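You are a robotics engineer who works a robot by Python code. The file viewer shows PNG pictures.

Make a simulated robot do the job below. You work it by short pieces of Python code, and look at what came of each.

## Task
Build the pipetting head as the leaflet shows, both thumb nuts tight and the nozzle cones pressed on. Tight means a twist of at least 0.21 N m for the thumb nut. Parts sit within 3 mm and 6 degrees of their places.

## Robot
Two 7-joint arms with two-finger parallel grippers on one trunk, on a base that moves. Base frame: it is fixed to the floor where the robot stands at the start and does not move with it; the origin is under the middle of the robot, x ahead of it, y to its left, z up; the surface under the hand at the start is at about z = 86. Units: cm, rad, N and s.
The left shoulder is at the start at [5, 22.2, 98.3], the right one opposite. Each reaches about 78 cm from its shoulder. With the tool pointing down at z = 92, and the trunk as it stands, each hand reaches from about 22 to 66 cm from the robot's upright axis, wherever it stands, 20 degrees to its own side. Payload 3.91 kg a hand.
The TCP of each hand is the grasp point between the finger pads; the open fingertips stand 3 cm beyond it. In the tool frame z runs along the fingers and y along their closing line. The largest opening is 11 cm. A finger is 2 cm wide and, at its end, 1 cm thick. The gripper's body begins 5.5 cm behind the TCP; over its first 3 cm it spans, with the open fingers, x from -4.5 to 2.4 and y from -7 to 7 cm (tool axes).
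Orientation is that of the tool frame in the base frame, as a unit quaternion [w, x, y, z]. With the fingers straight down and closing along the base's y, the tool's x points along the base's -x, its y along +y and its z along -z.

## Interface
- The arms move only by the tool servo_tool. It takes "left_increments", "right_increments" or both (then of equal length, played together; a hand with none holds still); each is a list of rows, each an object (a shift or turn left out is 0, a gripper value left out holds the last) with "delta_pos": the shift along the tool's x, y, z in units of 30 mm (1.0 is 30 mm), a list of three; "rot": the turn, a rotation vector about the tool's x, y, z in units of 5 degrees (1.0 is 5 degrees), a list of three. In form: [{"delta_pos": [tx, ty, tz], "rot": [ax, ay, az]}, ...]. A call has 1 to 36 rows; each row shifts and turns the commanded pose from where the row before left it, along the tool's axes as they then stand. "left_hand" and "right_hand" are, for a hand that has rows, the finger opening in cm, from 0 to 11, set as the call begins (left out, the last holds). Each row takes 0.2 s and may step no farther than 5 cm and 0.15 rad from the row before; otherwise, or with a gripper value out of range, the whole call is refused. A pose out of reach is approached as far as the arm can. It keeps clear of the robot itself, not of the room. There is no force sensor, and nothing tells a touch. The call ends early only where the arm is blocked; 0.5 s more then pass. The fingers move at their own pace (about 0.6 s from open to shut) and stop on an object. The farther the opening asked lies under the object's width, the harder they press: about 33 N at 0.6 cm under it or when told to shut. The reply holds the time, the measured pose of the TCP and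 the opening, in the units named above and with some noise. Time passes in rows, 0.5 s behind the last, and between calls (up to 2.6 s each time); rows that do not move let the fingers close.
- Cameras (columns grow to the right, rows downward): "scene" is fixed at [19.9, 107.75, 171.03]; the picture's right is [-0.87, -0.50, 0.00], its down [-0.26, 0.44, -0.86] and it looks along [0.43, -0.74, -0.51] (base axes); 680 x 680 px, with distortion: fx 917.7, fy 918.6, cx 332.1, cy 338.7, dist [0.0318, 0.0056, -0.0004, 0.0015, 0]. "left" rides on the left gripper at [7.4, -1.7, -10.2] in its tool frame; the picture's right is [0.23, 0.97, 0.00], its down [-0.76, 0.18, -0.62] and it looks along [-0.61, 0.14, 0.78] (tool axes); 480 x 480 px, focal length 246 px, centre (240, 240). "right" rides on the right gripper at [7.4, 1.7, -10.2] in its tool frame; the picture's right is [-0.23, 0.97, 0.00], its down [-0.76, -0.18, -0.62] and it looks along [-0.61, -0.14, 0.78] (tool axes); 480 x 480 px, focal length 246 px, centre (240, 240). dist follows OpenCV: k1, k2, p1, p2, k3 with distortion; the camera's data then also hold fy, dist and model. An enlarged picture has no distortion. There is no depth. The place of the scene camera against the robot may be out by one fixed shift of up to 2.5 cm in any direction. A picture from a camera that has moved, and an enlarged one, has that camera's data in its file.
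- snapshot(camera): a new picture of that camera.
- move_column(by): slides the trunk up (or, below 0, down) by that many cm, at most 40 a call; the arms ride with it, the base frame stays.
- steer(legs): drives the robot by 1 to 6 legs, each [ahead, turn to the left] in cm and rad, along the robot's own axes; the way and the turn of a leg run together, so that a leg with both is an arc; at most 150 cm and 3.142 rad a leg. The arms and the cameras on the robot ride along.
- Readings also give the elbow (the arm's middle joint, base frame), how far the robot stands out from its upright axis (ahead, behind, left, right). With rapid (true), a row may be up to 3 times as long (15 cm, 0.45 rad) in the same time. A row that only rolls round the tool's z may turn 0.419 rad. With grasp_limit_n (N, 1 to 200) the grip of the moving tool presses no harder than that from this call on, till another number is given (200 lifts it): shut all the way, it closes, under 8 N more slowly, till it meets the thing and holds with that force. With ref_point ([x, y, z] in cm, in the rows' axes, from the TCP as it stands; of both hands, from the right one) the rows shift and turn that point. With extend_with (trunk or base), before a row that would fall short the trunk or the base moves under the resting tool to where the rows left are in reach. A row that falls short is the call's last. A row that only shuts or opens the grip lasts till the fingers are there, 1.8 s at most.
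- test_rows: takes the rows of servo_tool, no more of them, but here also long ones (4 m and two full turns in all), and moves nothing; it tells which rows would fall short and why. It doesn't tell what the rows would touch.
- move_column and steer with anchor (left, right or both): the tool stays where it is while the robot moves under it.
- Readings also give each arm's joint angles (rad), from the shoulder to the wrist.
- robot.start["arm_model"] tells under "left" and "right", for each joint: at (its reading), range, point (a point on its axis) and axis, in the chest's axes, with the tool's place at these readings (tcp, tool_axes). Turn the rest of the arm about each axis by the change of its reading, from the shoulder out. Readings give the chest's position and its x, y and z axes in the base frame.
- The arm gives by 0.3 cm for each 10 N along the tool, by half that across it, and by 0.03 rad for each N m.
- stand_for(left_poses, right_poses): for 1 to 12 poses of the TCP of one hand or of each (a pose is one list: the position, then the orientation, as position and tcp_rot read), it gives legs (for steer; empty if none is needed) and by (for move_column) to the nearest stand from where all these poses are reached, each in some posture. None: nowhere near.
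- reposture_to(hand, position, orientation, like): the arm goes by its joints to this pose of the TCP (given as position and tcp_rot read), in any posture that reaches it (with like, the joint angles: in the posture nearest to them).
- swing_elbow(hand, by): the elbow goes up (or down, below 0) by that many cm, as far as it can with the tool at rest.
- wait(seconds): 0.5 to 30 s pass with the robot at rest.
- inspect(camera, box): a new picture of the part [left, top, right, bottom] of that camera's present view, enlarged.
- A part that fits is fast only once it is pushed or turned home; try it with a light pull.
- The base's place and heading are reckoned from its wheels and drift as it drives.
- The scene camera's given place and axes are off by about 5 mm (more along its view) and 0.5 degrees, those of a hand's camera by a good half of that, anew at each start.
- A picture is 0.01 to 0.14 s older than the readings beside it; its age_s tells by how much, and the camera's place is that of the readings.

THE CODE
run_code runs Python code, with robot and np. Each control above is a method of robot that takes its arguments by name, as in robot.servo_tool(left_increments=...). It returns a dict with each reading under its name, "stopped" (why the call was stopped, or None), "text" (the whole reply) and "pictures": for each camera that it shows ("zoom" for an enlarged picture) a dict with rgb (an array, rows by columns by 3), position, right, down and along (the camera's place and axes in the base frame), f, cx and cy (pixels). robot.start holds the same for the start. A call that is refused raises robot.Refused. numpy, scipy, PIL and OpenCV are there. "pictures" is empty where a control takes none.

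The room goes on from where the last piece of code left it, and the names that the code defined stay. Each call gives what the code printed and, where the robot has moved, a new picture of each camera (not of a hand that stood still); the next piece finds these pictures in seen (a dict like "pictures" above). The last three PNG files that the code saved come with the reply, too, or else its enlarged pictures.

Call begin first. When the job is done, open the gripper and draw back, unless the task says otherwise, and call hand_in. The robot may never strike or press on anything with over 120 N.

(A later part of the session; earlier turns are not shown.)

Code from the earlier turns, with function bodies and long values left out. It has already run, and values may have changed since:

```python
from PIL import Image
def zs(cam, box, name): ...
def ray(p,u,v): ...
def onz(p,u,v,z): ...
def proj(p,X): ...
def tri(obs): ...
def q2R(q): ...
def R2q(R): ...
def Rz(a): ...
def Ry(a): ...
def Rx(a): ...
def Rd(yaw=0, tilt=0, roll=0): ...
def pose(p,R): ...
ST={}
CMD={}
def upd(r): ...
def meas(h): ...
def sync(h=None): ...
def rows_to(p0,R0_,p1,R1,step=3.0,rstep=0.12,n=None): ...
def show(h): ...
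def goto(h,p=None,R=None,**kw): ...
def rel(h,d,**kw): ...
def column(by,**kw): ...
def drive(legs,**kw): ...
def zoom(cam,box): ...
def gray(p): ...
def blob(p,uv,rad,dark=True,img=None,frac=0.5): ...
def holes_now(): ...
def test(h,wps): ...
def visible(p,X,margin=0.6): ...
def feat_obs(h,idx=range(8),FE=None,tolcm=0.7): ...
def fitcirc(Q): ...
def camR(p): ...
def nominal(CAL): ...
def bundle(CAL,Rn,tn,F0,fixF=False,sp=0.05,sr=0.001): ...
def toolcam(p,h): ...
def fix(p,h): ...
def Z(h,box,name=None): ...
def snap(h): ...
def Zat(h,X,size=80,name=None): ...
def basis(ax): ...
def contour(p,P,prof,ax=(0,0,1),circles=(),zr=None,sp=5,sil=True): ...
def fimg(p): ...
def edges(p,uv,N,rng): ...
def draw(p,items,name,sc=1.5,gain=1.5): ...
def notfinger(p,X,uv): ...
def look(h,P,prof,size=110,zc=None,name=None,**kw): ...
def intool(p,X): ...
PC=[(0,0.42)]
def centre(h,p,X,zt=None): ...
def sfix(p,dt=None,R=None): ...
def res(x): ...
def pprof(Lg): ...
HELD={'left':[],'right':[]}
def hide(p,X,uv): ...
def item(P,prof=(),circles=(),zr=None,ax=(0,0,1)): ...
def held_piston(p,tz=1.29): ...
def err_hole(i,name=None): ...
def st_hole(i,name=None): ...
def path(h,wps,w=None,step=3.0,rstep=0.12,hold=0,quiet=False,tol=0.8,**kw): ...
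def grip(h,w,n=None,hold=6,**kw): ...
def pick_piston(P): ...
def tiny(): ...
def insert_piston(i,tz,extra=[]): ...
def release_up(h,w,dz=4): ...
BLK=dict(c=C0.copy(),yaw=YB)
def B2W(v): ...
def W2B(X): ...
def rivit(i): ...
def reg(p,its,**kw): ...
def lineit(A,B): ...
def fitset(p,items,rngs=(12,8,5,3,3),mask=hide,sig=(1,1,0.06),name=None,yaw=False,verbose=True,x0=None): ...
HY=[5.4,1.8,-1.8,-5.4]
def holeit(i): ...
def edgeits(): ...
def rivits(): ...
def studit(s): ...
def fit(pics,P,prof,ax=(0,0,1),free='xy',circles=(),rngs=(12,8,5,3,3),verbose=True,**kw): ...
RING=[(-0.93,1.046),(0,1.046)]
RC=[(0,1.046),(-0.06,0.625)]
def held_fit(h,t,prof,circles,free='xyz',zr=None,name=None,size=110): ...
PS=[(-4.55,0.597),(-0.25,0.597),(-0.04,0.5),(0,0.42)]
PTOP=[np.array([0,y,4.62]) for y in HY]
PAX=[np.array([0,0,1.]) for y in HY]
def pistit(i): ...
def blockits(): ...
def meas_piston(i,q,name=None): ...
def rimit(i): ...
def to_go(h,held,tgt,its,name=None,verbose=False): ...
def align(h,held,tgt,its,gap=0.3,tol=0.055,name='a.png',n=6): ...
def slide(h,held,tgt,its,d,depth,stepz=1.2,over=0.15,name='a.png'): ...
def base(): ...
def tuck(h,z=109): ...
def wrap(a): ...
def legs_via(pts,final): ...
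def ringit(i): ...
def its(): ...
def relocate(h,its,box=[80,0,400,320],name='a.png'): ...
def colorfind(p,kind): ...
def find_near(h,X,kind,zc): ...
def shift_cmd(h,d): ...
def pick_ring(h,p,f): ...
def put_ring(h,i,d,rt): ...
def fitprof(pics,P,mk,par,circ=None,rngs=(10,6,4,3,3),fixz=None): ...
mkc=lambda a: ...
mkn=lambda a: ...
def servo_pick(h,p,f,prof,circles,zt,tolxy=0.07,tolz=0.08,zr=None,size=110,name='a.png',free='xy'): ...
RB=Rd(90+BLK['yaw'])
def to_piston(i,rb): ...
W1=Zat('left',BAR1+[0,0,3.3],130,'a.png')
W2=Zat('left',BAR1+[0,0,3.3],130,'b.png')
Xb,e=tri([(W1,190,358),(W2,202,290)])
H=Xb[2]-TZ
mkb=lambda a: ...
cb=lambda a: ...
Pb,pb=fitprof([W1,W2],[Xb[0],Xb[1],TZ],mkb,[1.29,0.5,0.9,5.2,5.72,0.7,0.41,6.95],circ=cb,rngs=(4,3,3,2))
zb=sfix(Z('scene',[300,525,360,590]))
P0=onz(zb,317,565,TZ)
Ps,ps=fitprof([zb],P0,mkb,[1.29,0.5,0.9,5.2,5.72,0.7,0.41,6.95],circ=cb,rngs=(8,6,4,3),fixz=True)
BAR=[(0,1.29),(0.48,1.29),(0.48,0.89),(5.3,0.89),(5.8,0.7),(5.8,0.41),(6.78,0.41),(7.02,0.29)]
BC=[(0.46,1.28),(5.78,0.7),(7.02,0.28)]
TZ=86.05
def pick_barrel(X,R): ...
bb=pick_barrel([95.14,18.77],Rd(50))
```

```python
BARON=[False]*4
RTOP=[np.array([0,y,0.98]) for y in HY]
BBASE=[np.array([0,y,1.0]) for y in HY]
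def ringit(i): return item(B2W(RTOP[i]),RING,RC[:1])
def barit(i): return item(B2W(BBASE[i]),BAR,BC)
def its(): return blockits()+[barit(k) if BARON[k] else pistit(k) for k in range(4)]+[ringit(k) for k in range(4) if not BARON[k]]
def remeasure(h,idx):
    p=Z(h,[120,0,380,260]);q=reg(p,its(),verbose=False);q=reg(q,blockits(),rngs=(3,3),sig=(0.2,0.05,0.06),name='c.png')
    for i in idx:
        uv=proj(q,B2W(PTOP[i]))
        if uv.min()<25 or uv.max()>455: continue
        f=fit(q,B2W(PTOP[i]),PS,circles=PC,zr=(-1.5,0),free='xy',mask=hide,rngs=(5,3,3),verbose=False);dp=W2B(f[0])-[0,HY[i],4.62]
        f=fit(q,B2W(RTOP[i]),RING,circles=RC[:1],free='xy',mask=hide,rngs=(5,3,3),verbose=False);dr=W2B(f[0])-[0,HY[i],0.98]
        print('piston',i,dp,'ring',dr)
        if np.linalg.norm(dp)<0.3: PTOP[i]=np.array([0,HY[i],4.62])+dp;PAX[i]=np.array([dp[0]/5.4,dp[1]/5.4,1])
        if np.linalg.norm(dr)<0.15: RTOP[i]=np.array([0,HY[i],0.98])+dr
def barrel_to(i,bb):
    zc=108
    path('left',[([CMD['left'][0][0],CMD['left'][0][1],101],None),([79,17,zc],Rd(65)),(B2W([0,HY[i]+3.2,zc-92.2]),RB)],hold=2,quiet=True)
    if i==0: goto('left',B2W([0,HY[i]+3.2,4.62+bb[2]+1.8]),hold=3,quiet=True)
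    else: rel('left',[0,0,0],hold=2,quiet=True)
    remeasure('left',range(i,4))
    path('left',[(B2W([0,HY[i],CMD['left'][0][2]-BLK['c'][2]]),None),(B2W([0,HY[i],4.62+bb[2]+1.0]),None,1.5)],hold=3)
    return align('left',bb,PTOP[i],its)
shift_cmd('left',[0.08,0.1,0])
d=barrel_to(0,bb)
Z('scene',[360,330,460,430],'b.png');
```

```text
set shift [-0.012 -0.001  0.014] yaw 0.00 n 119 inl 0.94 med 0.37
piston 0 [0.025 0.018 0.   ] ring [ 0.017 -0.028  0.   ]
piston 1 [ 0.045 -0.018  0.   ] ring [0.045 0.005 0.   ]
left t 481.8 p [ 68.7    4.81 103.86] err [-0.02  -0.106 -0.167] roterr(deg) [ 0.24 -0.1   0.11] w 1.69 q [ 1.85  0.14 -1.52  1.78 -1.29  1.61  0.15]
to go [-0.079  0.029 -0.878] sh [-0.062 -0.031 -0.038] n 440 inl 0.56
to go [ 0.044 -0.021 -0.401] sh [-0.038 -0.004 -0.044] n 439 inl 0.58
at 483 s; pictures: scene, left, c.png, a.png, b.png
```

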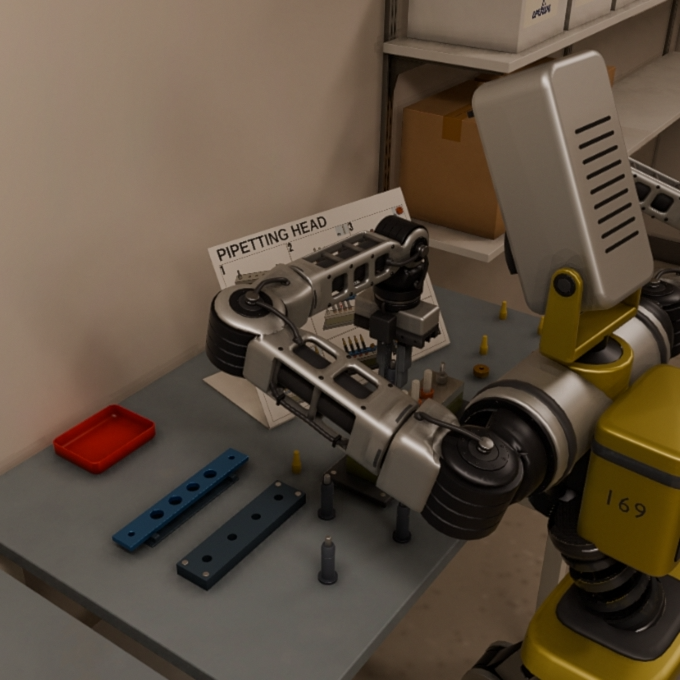

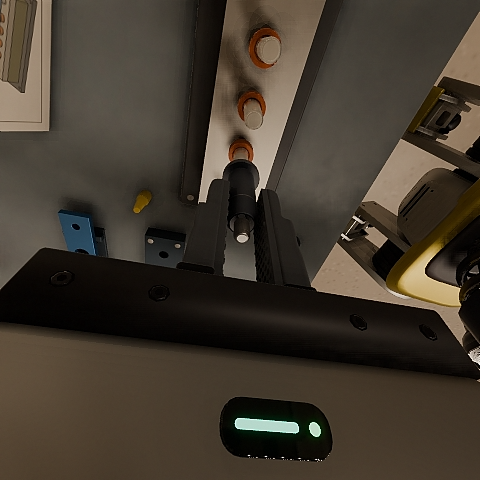

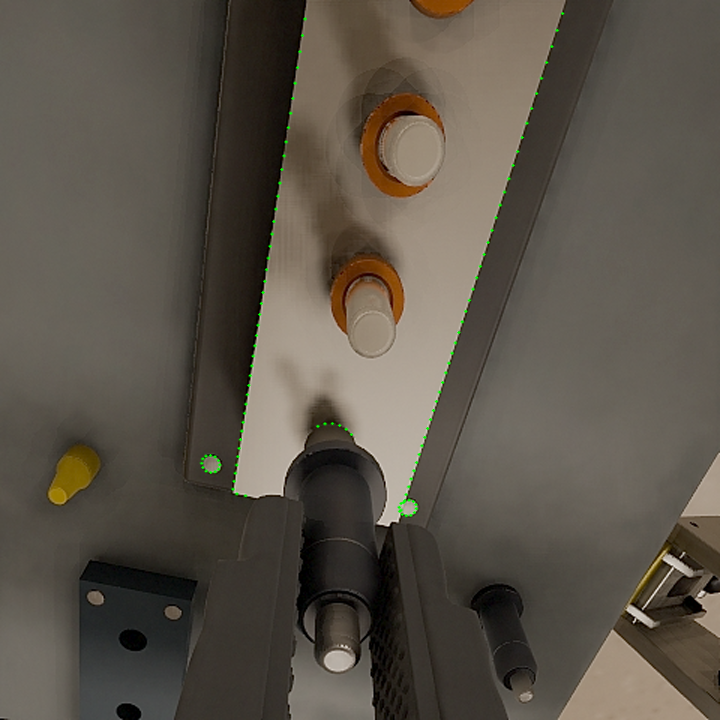

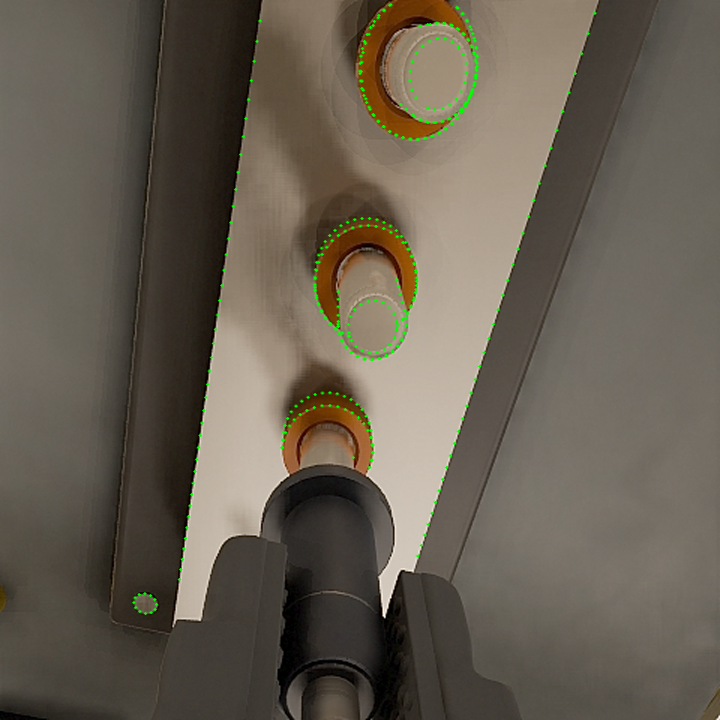

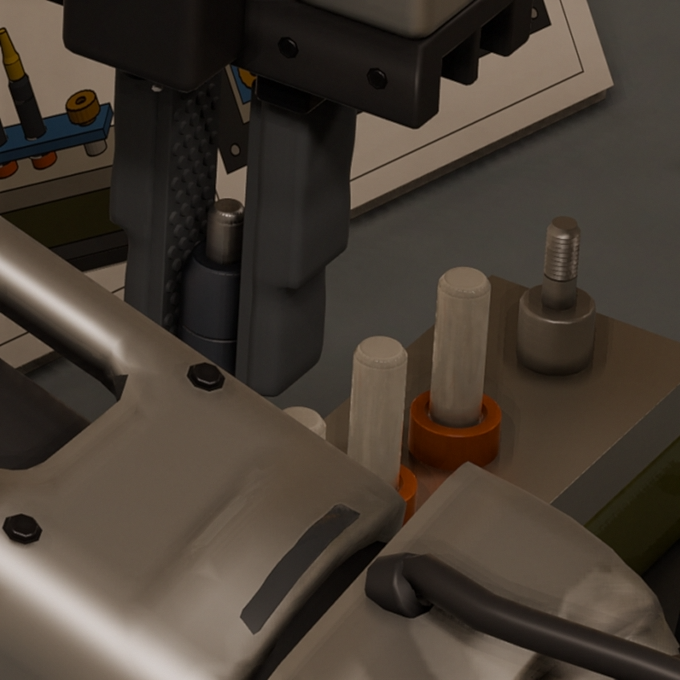

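```python
def put_barrel(i,d,bb):
    rel('left',[0.5*d[0],0.5*d[1],d[2]-0.8],step=0.25,hold=2,quiet=True,tol=1.2)
    d=to_go('left',bb,PTOP[i],its,'a.png');b2,a2=held_fit('left',bb,BAR,BC,'xyz',size=130);print(b2)
    assert d[2]>0.5 and abs(b2[2]-bb[2])<0.25
    d=slide('left',bb,[0,HY[i],4.62],its,d,3.62,over=0.25)
    b2,a2=held_fit('left',bb,BAR,BC,'xyz',size=130,name='b.png');print(b2)
    return d
d=put_barrel(0,d,bb)
```

```text
to go [-0.017 -0.008  0.89 ] sh [ 0.082  0.064 -0.087] n 445 inl 0.56
fit [68.844  5.025 95.776] tilt deg [ 0.01 -0.25] dr 0.000 n 219 inl 0.54 med 0.94
[-0.065 -0.017  6.273]
to go [-0.099 -0.092  2.127] sh [ 0.032 -0.002  0.015] n 445 inl 0.48
to go [0.017 0.045 3.271] sh [ 0.013 -0.019 -0.006] n 446 inl 0.46
to go [0.018 0.036 3.555] sh [-0.001  0.042 -0.066] n 448 inl 0.49
left t 487.7 p [68.63  4.94 99.5 ] err [0.01  0.045 0.25 ] roterr(deg) [-0.02 -0.32 -0.05] w 1.69 q [ 1.77  0.15 -1.59  1.82 -1.38  1.53  0.18]
fit [68.682  4.942 93.161] tilt deg [-0.3   0.01] dr 0.000 n 219 inl 0.52 med 0.96
[-0.061 -0.001  6.244]
at 488 s; pictures: scene, left, a.png, b.png
```

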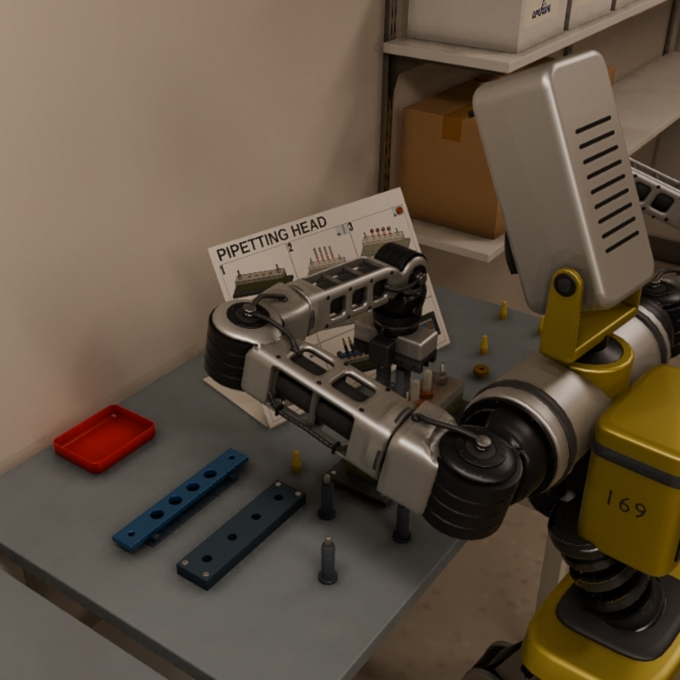

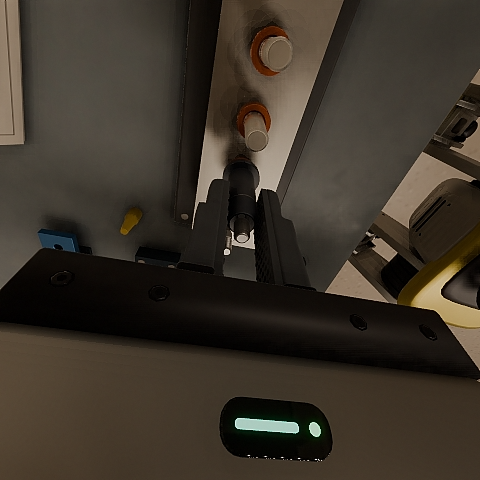

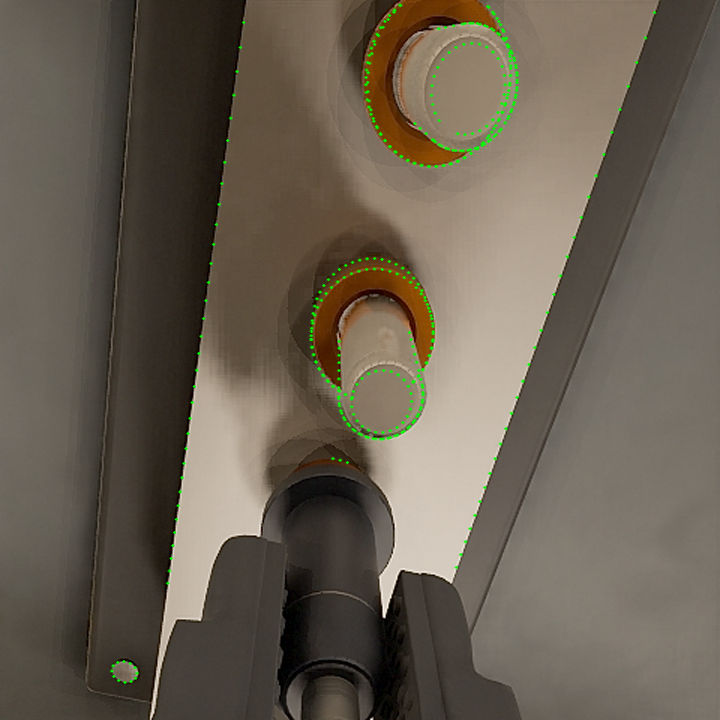

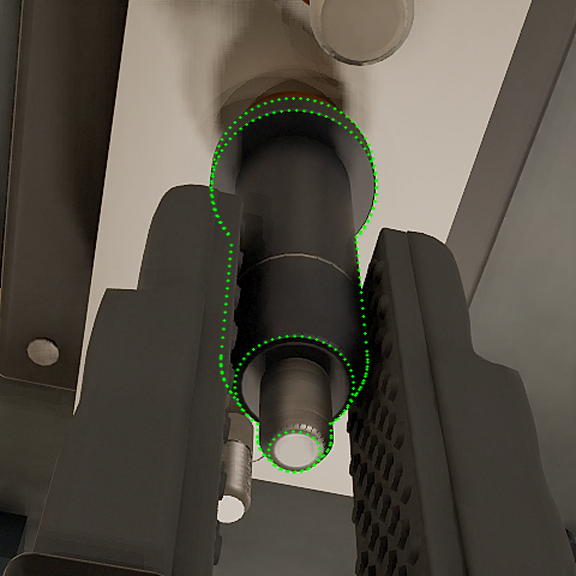

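```python
release_up('left',4.2,dz=6.5);BARON[0]=True
goto('left',[68,18,105],RB,hold=3,w=9)
s=snap('left');Image.fromarray(draw(s,[],None,sc=2,gain=1.8)[:620]).save('a.png')
```

```text
left t 492.2 p [ 68.17  18.04 105.  ] err [0.17 0.04 0.  ] roterr(deg) [-0.01 -0.16 -0.05] w 8.96 q [ 1.86  0.59 -1.46  2.18 -1.22  1.66  0.13]
at 492 s; pictures: scene, left, a.png
```

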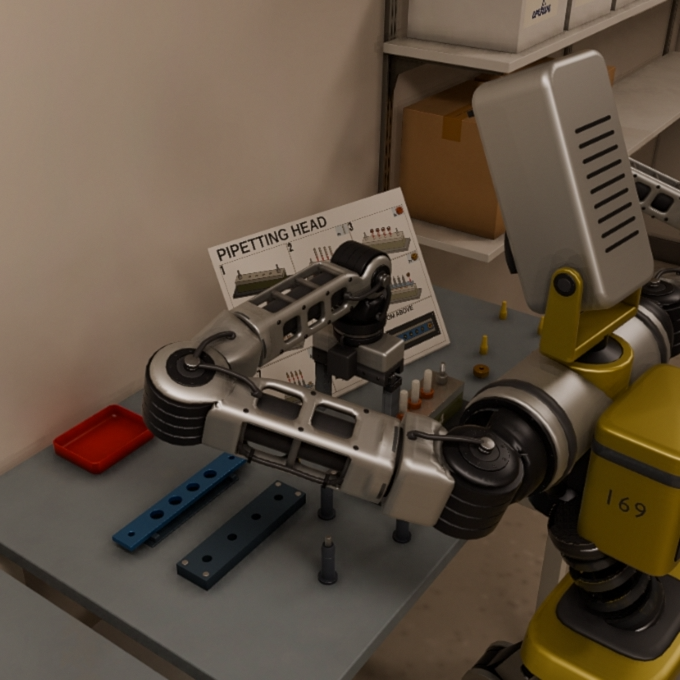

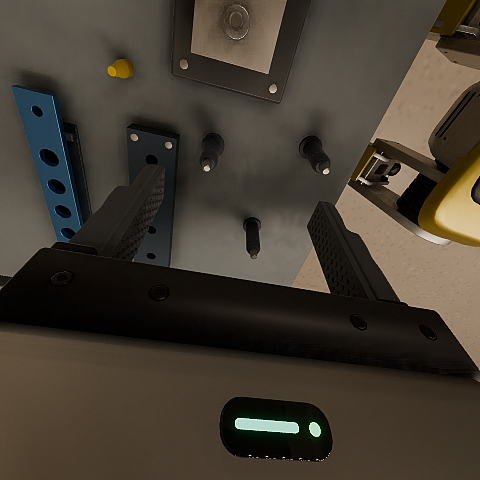

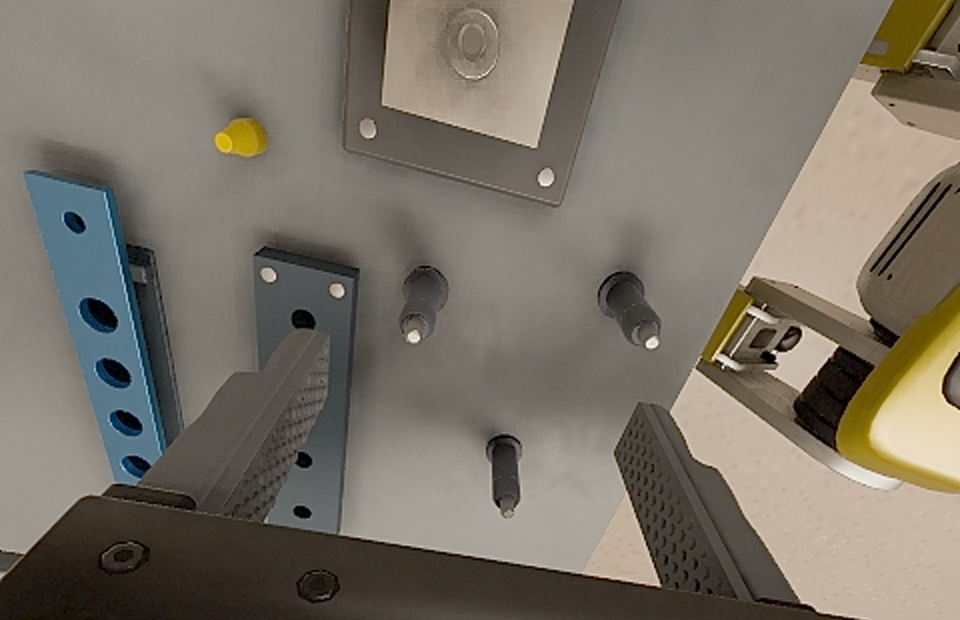

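```python
BX=[onz(s,*uv,TZ+7.0) for uv in [(206.5,168),(326,171),(254,256)]];print(np.array(BX))
CONE1=onz(s,111.5,71,TZ+3.52);print(CONE1)
for X in BX:
    test('left',[([X[0],X[1],103],Rd(60)),([X[0],X[1],92],Rd(60)),([X[0],X[1],101],Rd(60)),([70,16,108],RB)])
```

```text
[[71.218 20.006 93.05 ]
 [60.082 19.217 93.05 ]
 [65.383 30.529 93.05 ]]
[79.8   13.593 89.57 ]
every row is in reach
every row is in reach
left hand would fall short: row 2, 3 (row 2: joint 4 at its end (1 is at the shoulder); short by 11.1 cm and 0.0 rad; another posture of the arm reaches the last pose; with extend_with the robot looks for a place from which the rows are in reach)
at 492 s; pictures: scene
```

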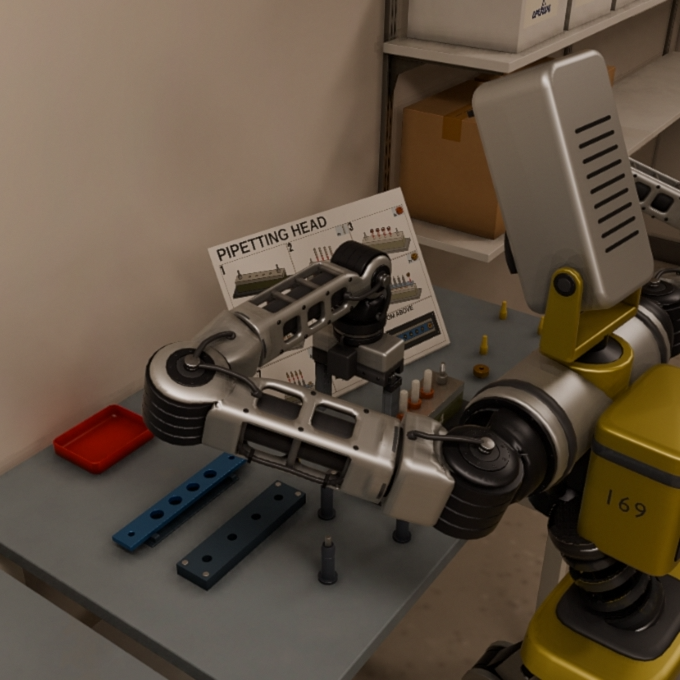

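```python
BXb=[W2B(X) for X in BX];C1b=W2B(CONE1)
drive([[-8,0]])
path('left',[([66,14,108],RB),(B2W([0,4,108-92.2]),RB)],w=11,hold=3)
relocate('left',its,name='c.png')
RBR=Rd(-90+BLK['yaw']);RB=Rd(90+BLK['yaw'])
X=B2W(BXb[0]);goto('left',[X[0],X[1],107],Rd(40),w=4.4,quiet=True)
bb=pick_barrel(X,Rd(40))
```

```text
t: 493.5
left_position: [60.51, 19.58, 105.1]
left_tcp_rot: [0.001, -0.658, 0.753, -0.001]
left_grip_width: 8.96
left_joint angles: [1.859, 0.592, -1.456, 2.183, -1.218, 1.655, 0.127]
left_elbow: [66.26, 47.42, 120.89]
right_position: [47.32, -28.35, 107.19]
right_tcp_rot: [0.001, 0.572, 0.82, 0.003]
right_grip_width: 5.55
right_joint angles: [1.48, 1.695, -1.007, 2.128, -1.293, 1.958, -1.644]
right_elbow: [21.15, -33.94, 114.45]
trunk travel left (down, up): [-37.5, 10.7]
robot x, y, heading: [29.55, 17.59, -0.206]
stands out: [36.3, 29.3, 43.2, 58.1]
chest position: [29.18, 17.6, 113.24]
chest axes: [[0.978, -0.2088, 0.0004], [0.2088, 0.978, 0.0], [-0.0004, 0.0001, 1.0]]
left t 495.6 p [ 68.54   3.5  107.89] err [ 0.007 -0.029 -0.116] roterr(deg) [ 0.08 -0.09  0.11] w 11.02 q [ 1.86  0.05 -1.49  1.38 -1.3   1.72 -0.14]
set shift [-0.034 -0.186  0.03 ] yaw 0.00 n 165 inl 0.97 med 0.11
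set shift [0.006 0.034 0.002] yaw -0.01 n 525 inl 0.75 med 0.44
{'c': array([67.972, -0.588, 92.206]), 'yaw': np.float64(-7.655378986638857)}
left t 499.4 p [71.3  19.84 97.01] err [ 0.11  -0.014 -0.06 ] roterr(deg) [-0.03 -0.25  0.13] w 4.43 q [ 1.6   0.62 -1.52  1.89 -1.53  1.62 -0.96]
fit [71.249 20.037 86.05 ] tilt deg [0. 0.] dr 0.000 n 248 inl 0.84 med 0.39
[-0.107  0.185 10.974]
in tool [-0.191 -0.033  6.462]
in tool [0.086 0.008 6.175]
in tool [0.075 0.007 6.185]
in tool [ 0.003 -0.112  6.079]
in tool [-0.066  0.005  6.179]
fit [71.165 19.947 86.042] tilt deg [0. 0.] dr 0.000 n 318 inl 0.76 med 0.48
left t 507.4 p [71.12 19.9  92.25] err [-0.131 -0.097 -0.04 ] roterr(deg) [-0.03 -0.25  0.13] w 1.73 q [ 1.51  0.62 -1.58  1.9  -1.63  1.54 -0.96]
fit [71.167 20.083 88.857] tilt deg [-0.1  -0.01] dr 0.000 n 222 inl 0.83 med 0.55
fit [71.14  20.041 88.994] tilt deg [-0.43 -0.48] dr 0.000 n 241 inl 0.71 med 0.58
[-0.099  0.008  6.316] [-0.051 -0.007  6.179] [ 0.01  -0.003 -1.   ]
at 509 s; pictures: scene, right, left, c.png, a.png, b.png
```

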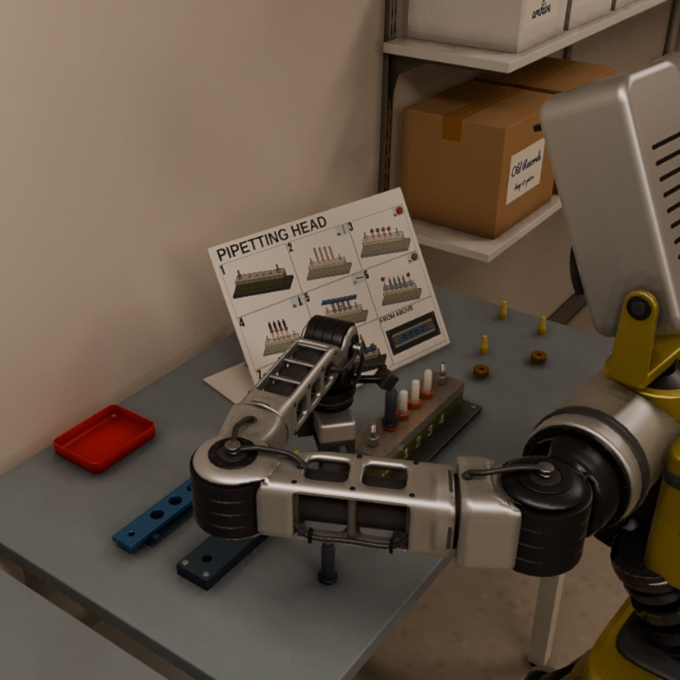

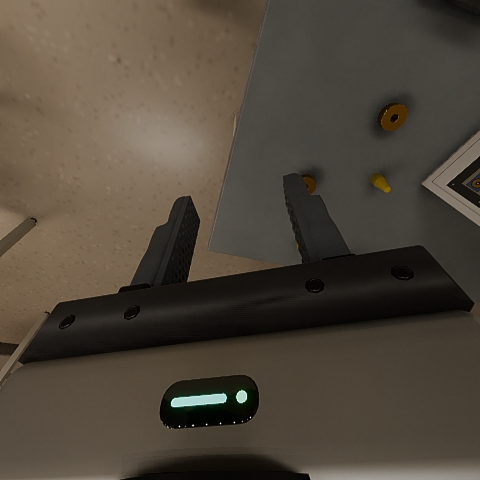

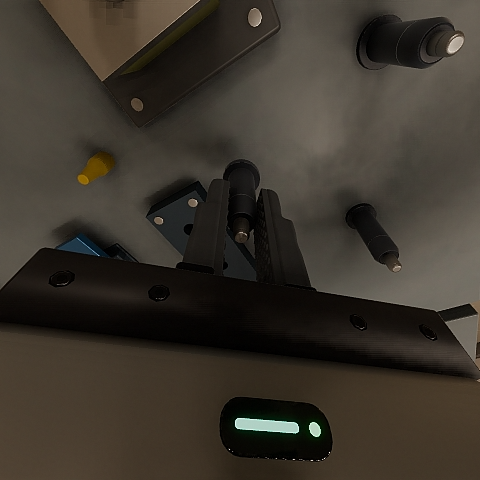

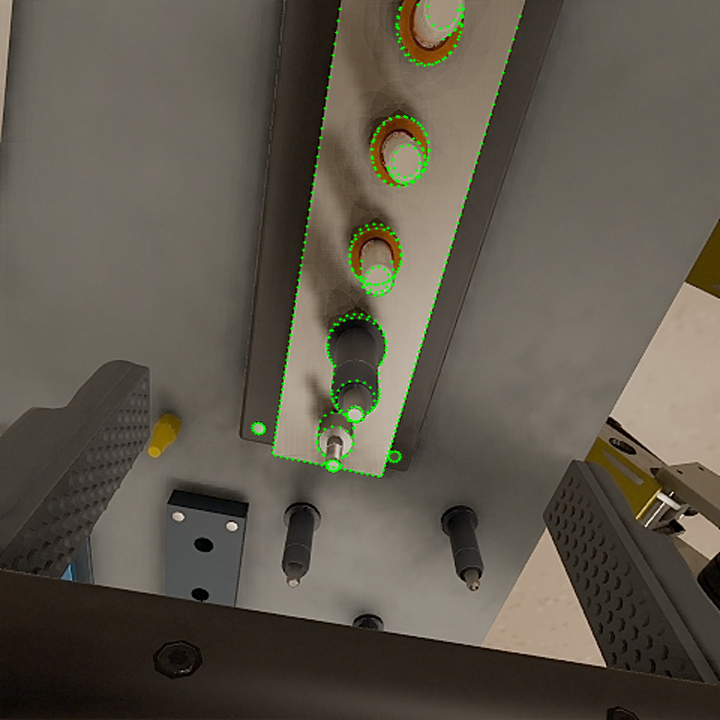

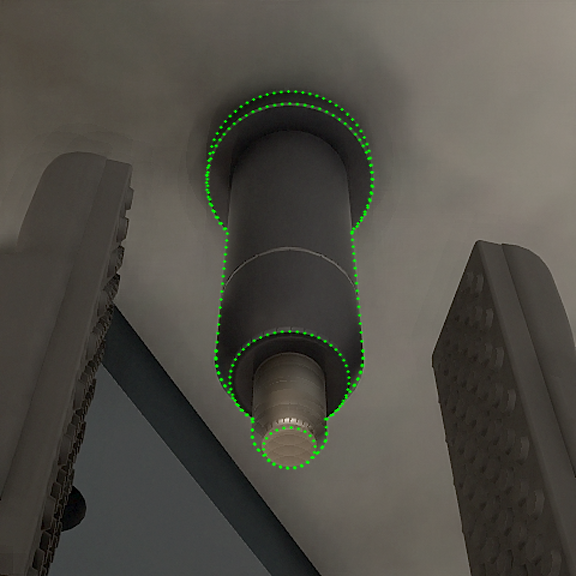

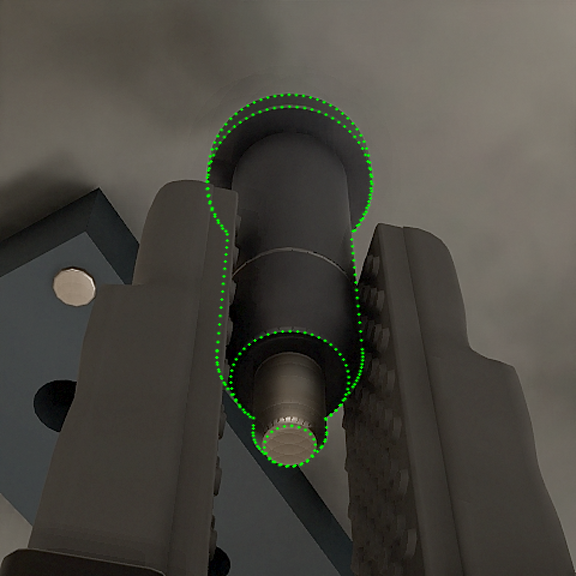

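```python
def barrel_to(i,bb):
    zc=108.5
    path('left',[([CMD['left'][0][0],CMD['left'][0][1],zc],None),(B2W([0,HY[i]+2.5,zc-92.2]),RB)],hold=3,quiet=True)
    remeasure('left',range(i,4))
    path('left',[(B2W([0,HY[i],CMD['left'][0][2]-BLK['c'][2]]),None),(B2W([0,HY[i],4.62+bb[2]+1.0]),None,1.5)],hold=3)
    return align('left',bb,PTOP[i],its)
d=barrel_to(1,bb)
assert np.linalg.norm(d[:2])<0.11
d=put_barrel(1,d,bb)
```

```text
set shift [-0.005 -0.002  0.007] yaw 0.00 n 111 inl 1.00 med 0.07
piston 1 [ 0.041 -0.117  0.   ] ring [ 0.029 -0.028  0.   ]
piston 2 [0.051 0.001 0.   ] ring [0.073 0.006 0.   ]
left t 513.2 p [ 68.17   1.23 103.86] err [-0.042  0.034 -0.214] roterr(deg) [ 0.06 -0.25 -0.05] w 1.73 q [ 1.85 -0.01 -1.6   1.35 -1.29  1.6  -0.13]
to go [ 0.127 -0.211 -0.679] sh [0.004 0.039 0.093] n 433 inl 0.78
to go [-0.023  0.053 -0.365] sh [-0.024  0.033  0.052] n 436 inl 0.80
to go [ 0.03  -0.033 -0.378] sh [-0.01   0.047  0.039] n 440 inl 0.80
to go [-0.047 -0.078  0.892] sh [-0.014  0.038  0.001] n 436 inl 0.72
fit [68.27   1.196 95.911] tilt deg [-0.06  0.  ] dr 0.000 n 221 inl 0.71 med 0.53
[-0.079  0.001  6.271]
to go [0.037 0.08  2.021] sh [-0.035 -0.052  0.022] n 438 inl 0.68
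to go [-0.094  0.076  3.245] sh [0.03  0.054 0.043] n 440 inl 0.65
to go [-0.066  0.035  3.641] sh [-0.033  0.018  0.058] n 440 inl 0.66
left t 520.0 p [68.33  1.1  99.53] err [0.057 0.042 0.103] roterr(deg) [ 0.06 -0.25 -0.05] w 1.73 q [ 1.78 -0.01 -1.66  1.38 -1.35  1.53 -0.12]
fit [68.239  1.203 93.183] tilt deg [-0.    0.04] dr 0.000 n 219 inl 0.74 med 0.62
[-0.098  0.009  6.307]
at 520 s; pictures: scene, left, c.png, a.png, b.png
```

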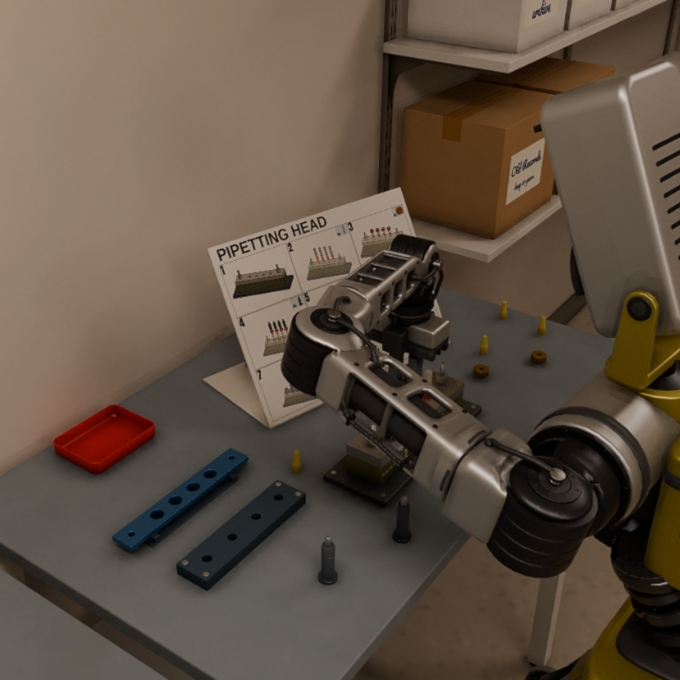

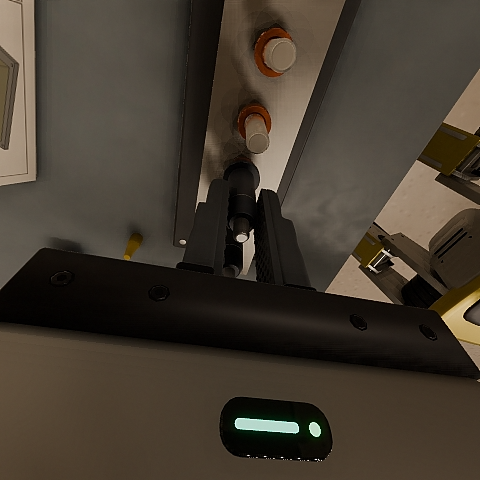

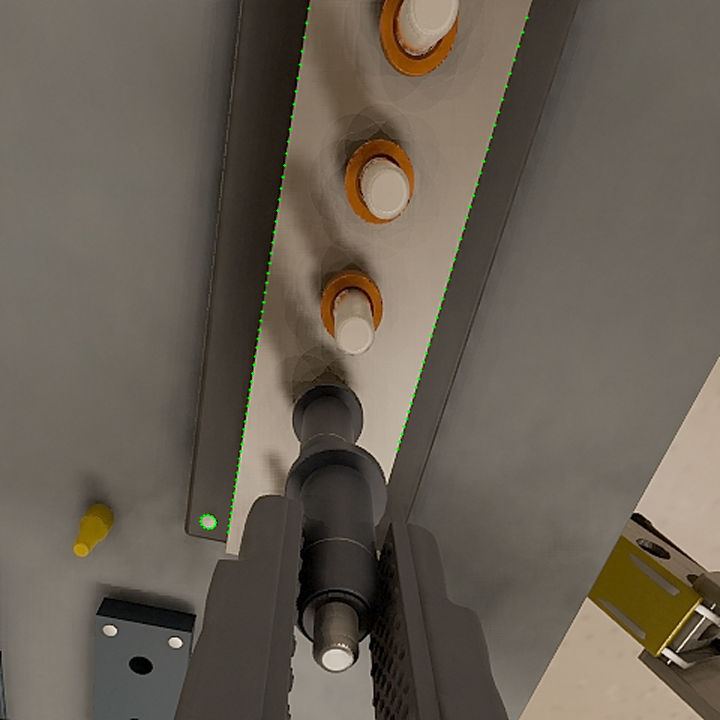

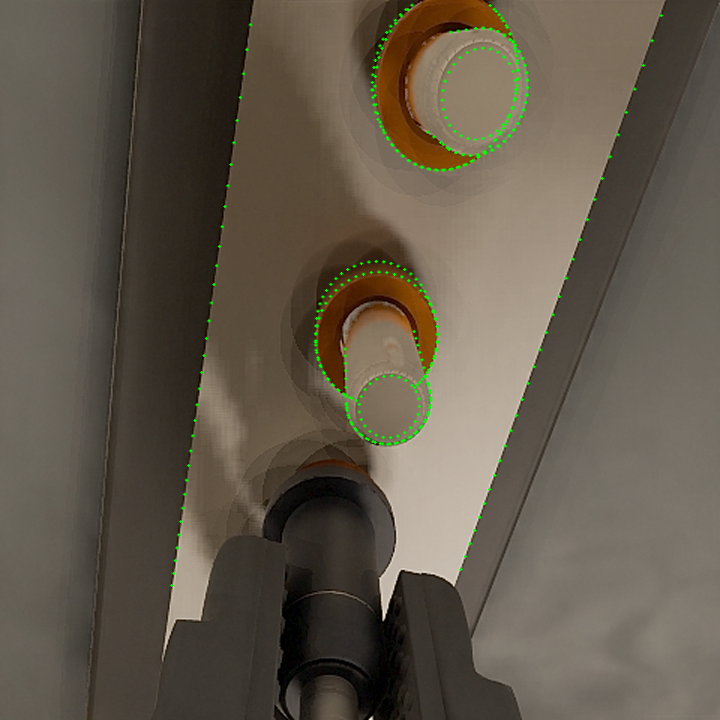

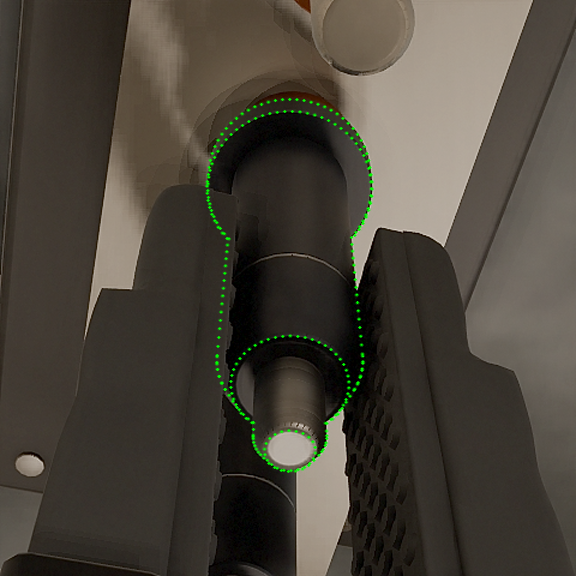

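```python
release_up('left',4.2,dz=7);BARON[1]=True
X=B2W(BXb[1]);goto('left',[X[0],X[1],106.5],Rd(50),w=4.4,quiet=True)
bb=pick_barrel(X,Rd(50))
d=barrel_to(2,bb)
assert np.linalg.norm(d[:2])<0.11
d=put_barrel(2,d,bb)
```

```text
left t 526.8 p [59.69 19.11 97.09] err [-0.364  0.045  0.02 ] roterr(deg) [-0.06 -0.15  0.41] w 4.39 q [ 1.72  0.58 -1.61  2.26 -1.45  1.52 -0.37]
fit [60.007 19.236 86.05 ] tilt deg [0. 0.] dr 0.000 n 251 inl 0.75 med 0.52
[-0.214 -0.178 11.001]
in tool [0.01  0.26  6.357]
in tool [-0.009 -0.005  6.226]
fit [59.983 19.178 86.005] tilt deg [0. 0.] dr 0.000 n 316 inl 0.78 med 0.59
left t 531.9 p [59.9  19.19 92.32] err [-0.254 -0.056 -0.022] roterr(deg) [-0.1  -0.05  0.31] w 1.72 q [ 1.63  0.57 -1.71  2.26 -1.6   1.45 -0.37]
fit [60.183 19.257 88.814] tilt deg [-0.03  0.02] dr 0.000 n 227 inl 0.74 med 0.52
fit [60.167 19.231 88.906] tilt deg [-0.13 -0.39] dr 0.000 n 229 inl 0.72 med 0.57
[-0.052  0.012  6.319] [-0.022  0.007  6.226] [ 0.007 -0.003 -1.   ]
set shift [0.004 0.018 0.003] yaw 0.00 n 109 inl 0.99 med 0.12
piston 2 [ 0.064 -0.029  0.   ] ring [0.052 0.027 0.   ]
piston 3 [-0.008 -0.022  0.   ] ring [-0.026 -0.023  0.   ]
left t 537.9 p [ 67.52  -2.28 103.95] err [-0.212  0.091 -0.149] roterr(deg) [0.   0.   0.28] w 1.72 q [ 1.86 -0.14 -1.62  1.19 -1.27  1.59 -0.16]
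to go [ 0.23  -0.151 -0.848] sh [ 0.01   0.016 -0.019] n 304 inl 0.75
to go [ 0.04   0.049 -0.308] sh [0.033 0.136 0.021] n 304 inl 0.76
to go [-0.048  0.001 -0.199] sh [0.02  0.092 0.043] n 304 inl 0.78
to go [-0.046 -0.006  0.721] sh [ 0.114  0.068 -0.055] n 302 inl 0.80
fit [67.951 -2.32  96.009] tilt deg [0.11 0.02] dr 0.000 n 223 inl 0.70 med 0.64
[-0.051  0.012  6.313]
to go [-0.075  0.009  1.993] sh [0.02  0.029 0.024] n 295 inl 0.74
to go [-0.016  0.07   3.206] sh [ 0.01   0.06  -0.037] n 285 inl 0.71
to go [0.001 0.082 3.622] sh [0.092 0.16  0.035] n 284 inl 0.73
left t 544.6 p [67.78 -2.34 99.53] err [-0.108  0.099  0.05 ] roterr(deg) [-0.01 -0.16  0.28] w 1.72 q [ 1.79 -0.14 -1.68  1.22 -1.32  1.52 -0.14]
fit [67.823 -2.273 93.19 ] tilt deg [-0.07  0.01] dr 0.000 n 225 inl 0.72 med 0.68
[-0.057  0.013  6.321]
at 545 s; pictures: scene, left, c.png, a.png, b.png
```

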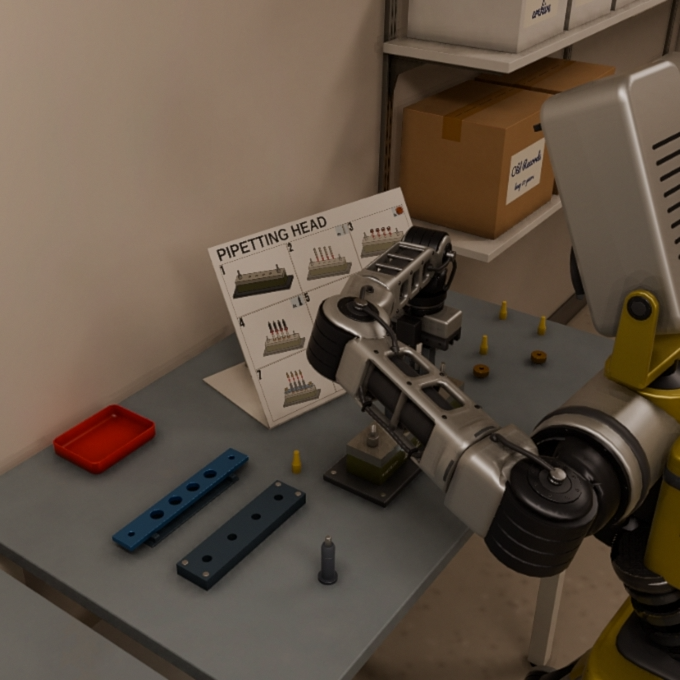

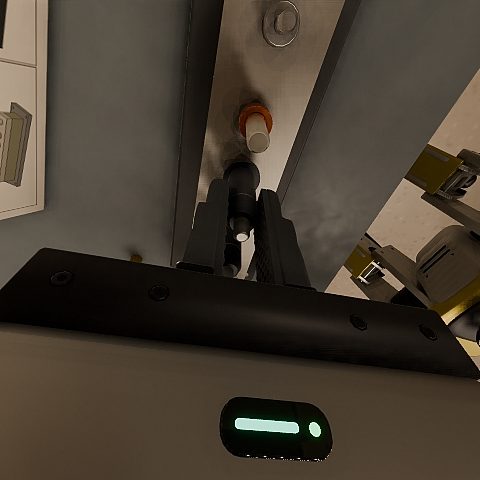

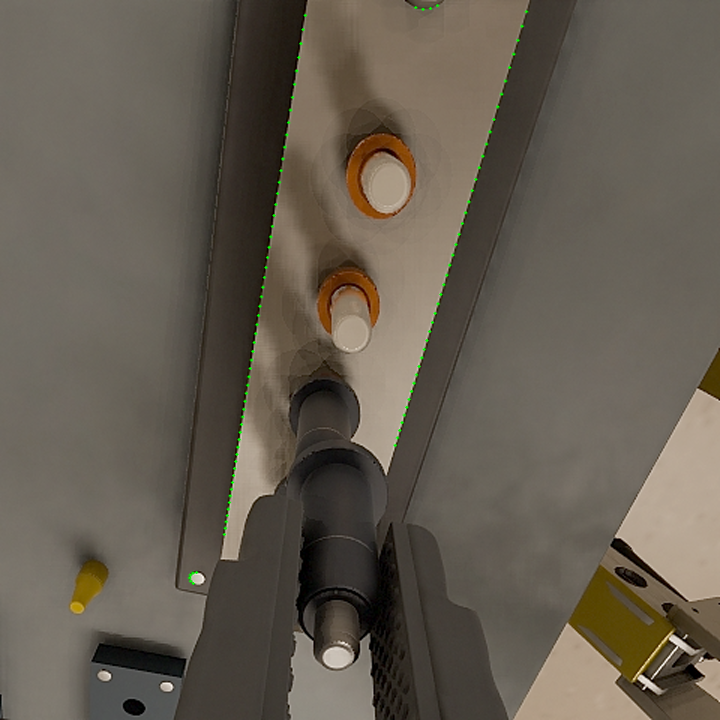

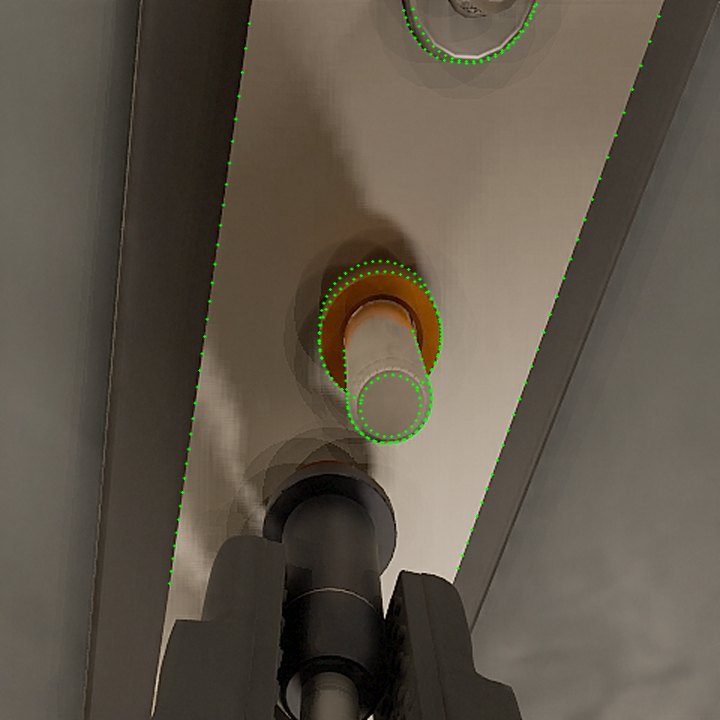

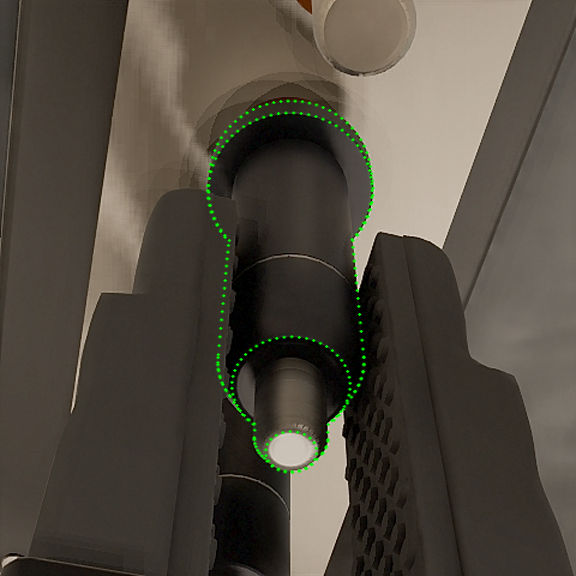

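```python
release_up('left',4.2,dz=7);BARON[2]=True
X=B2W(BXb[2]);goto('left',[X[0],X[1],106.5],Rd(50),w=4.4,quiet=True)
bb=pick_barrel(X,Rd(50))
d=barrel_to(3,bb)
assert np.linalg.norm(d[:2])<0.11
d=put_barrel(3,d,bb)
```

```text
left t 552.0 p [65.1  30.55 96.83] err [-0.255  0.173 -0.24 ] roterr(deg) [0.1  0.05 0.16] w 4.4 q [ 1.7   1.04 -1.61  2.3  -1.48  1.58 -0.8 ]
fit [65.332 30.705 86.05 ] tilt deg [0. 0.] dr 0.000 n 250 inl 0.86 med 0.34
[-0.273 -0.062 10.847]
in tool [-0.03   0.224  6.367]
in tool [-0.087  0.069  6.309]
in tool [0.031 0.008 6.14 ]
fit [65.283 30.653 86.034] tilt deg [0. 0.] dr 0.000 n 320 inl 0.76 med 0.53
left t 558.1 p [65.26 30.65 92.19] err [-0.189 -0.131 -0.164] roterr(deg) [0.1  0.05 0.16] w 1.71 q [ 1.6   1.04 -1.69  2.29 -1.62  1.49 -0.81]
fit [65.269 30.771 88.915] tilt deg [ 0.02 -0.09] dr 0.000 n 226 inl 0.82 med 0.50
fit [65.263 30.758 88.952] tilt deg [-0.01 -0.19] dr 0.000 n 228 inl 0.78 med 0.48
[-0.006  0.01   6.178] [0.008 0.007 6.14 ] [ 0.002 -0.001 -1.   ]
set shift [0.004 0.009 0.016] yaw 0.00 n 190 inl 0.82 med 0.15
piston 3 [ 0.026 -0.081  0.   ] ring [-0.039 -0.04   0.   ]
left t 565.0 p [ 67.24  -5.87 104.02] err [-0.012  0.069  0.034] roterr(deg) [ 0.1   0.24 -0.05] w 1.71 q [ 1.86 -0.28 -1.63  1.   -1.26  1.61 -0.22]
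to go [ 0.185 -0.127 -0.906] sh [0.099 0.057 0.022] n 252 inl 0.75
to go [ 0.039  0.02  -0.12 ] sh [ 0.022  0.075 -0.005] n 241 inl 0.74
to go [-0.063 -0.043 -0.31 ] sh [-0.024  0.067  0.021] n 245 inl 0.72
to go [-0.059 -0.042 -0.303] sh [-0.02   0.069  0.017] n 245 inl 0.73
to go [ 0.003  0.103 -0.272] sh [ 0.045  0.117 -0.023] n 238 inl 0.72
to go [-0.057 -0.04  -0.374] sh [ 0.052  0.037 -0.022] n 244 inl 0.74
to go [ 0.043 -0.015  0.877] sh [0.114 0.077 0.042] n 235 inl 0.74
fit [67.337 -5.928 95.986] tilt deg [0.05 0.05] dr 0.000 n 226 inl 0.67 med 0.64
[-0.001  0.011  6.164]
to go [0.014 0.076 2.08 ] sh [ 0.056  0.012 -0.005] n 226 inl 0.78
to go [-0.017  0.111  3.237] sh [ 0.038  0.139 -0.032] n 214 inl 0.76
to go [0.102 0.032 3.626] sh [ 0.045  0.086 -0.025] n 215 inl 0.75
left t 574.5 p [67.18 -5.9  99.36] err [-0.189  0.053 -0.007] roterr(deg) [ 0.1   0.24 -0.05] w 1.71 q [ 1.78 -0.28 -1.68  1.03 -1.31  1.53 -0.2 ]
fit [67.195 -5.885 93.175] tilt deg [ 0.19 -0.08] dr 0.000 n 225 inl 0.68 med 0.62
[0.    0.009 6.16 ]
at 575 s; pictures: scene, left, c.png, a.png, b.png
```

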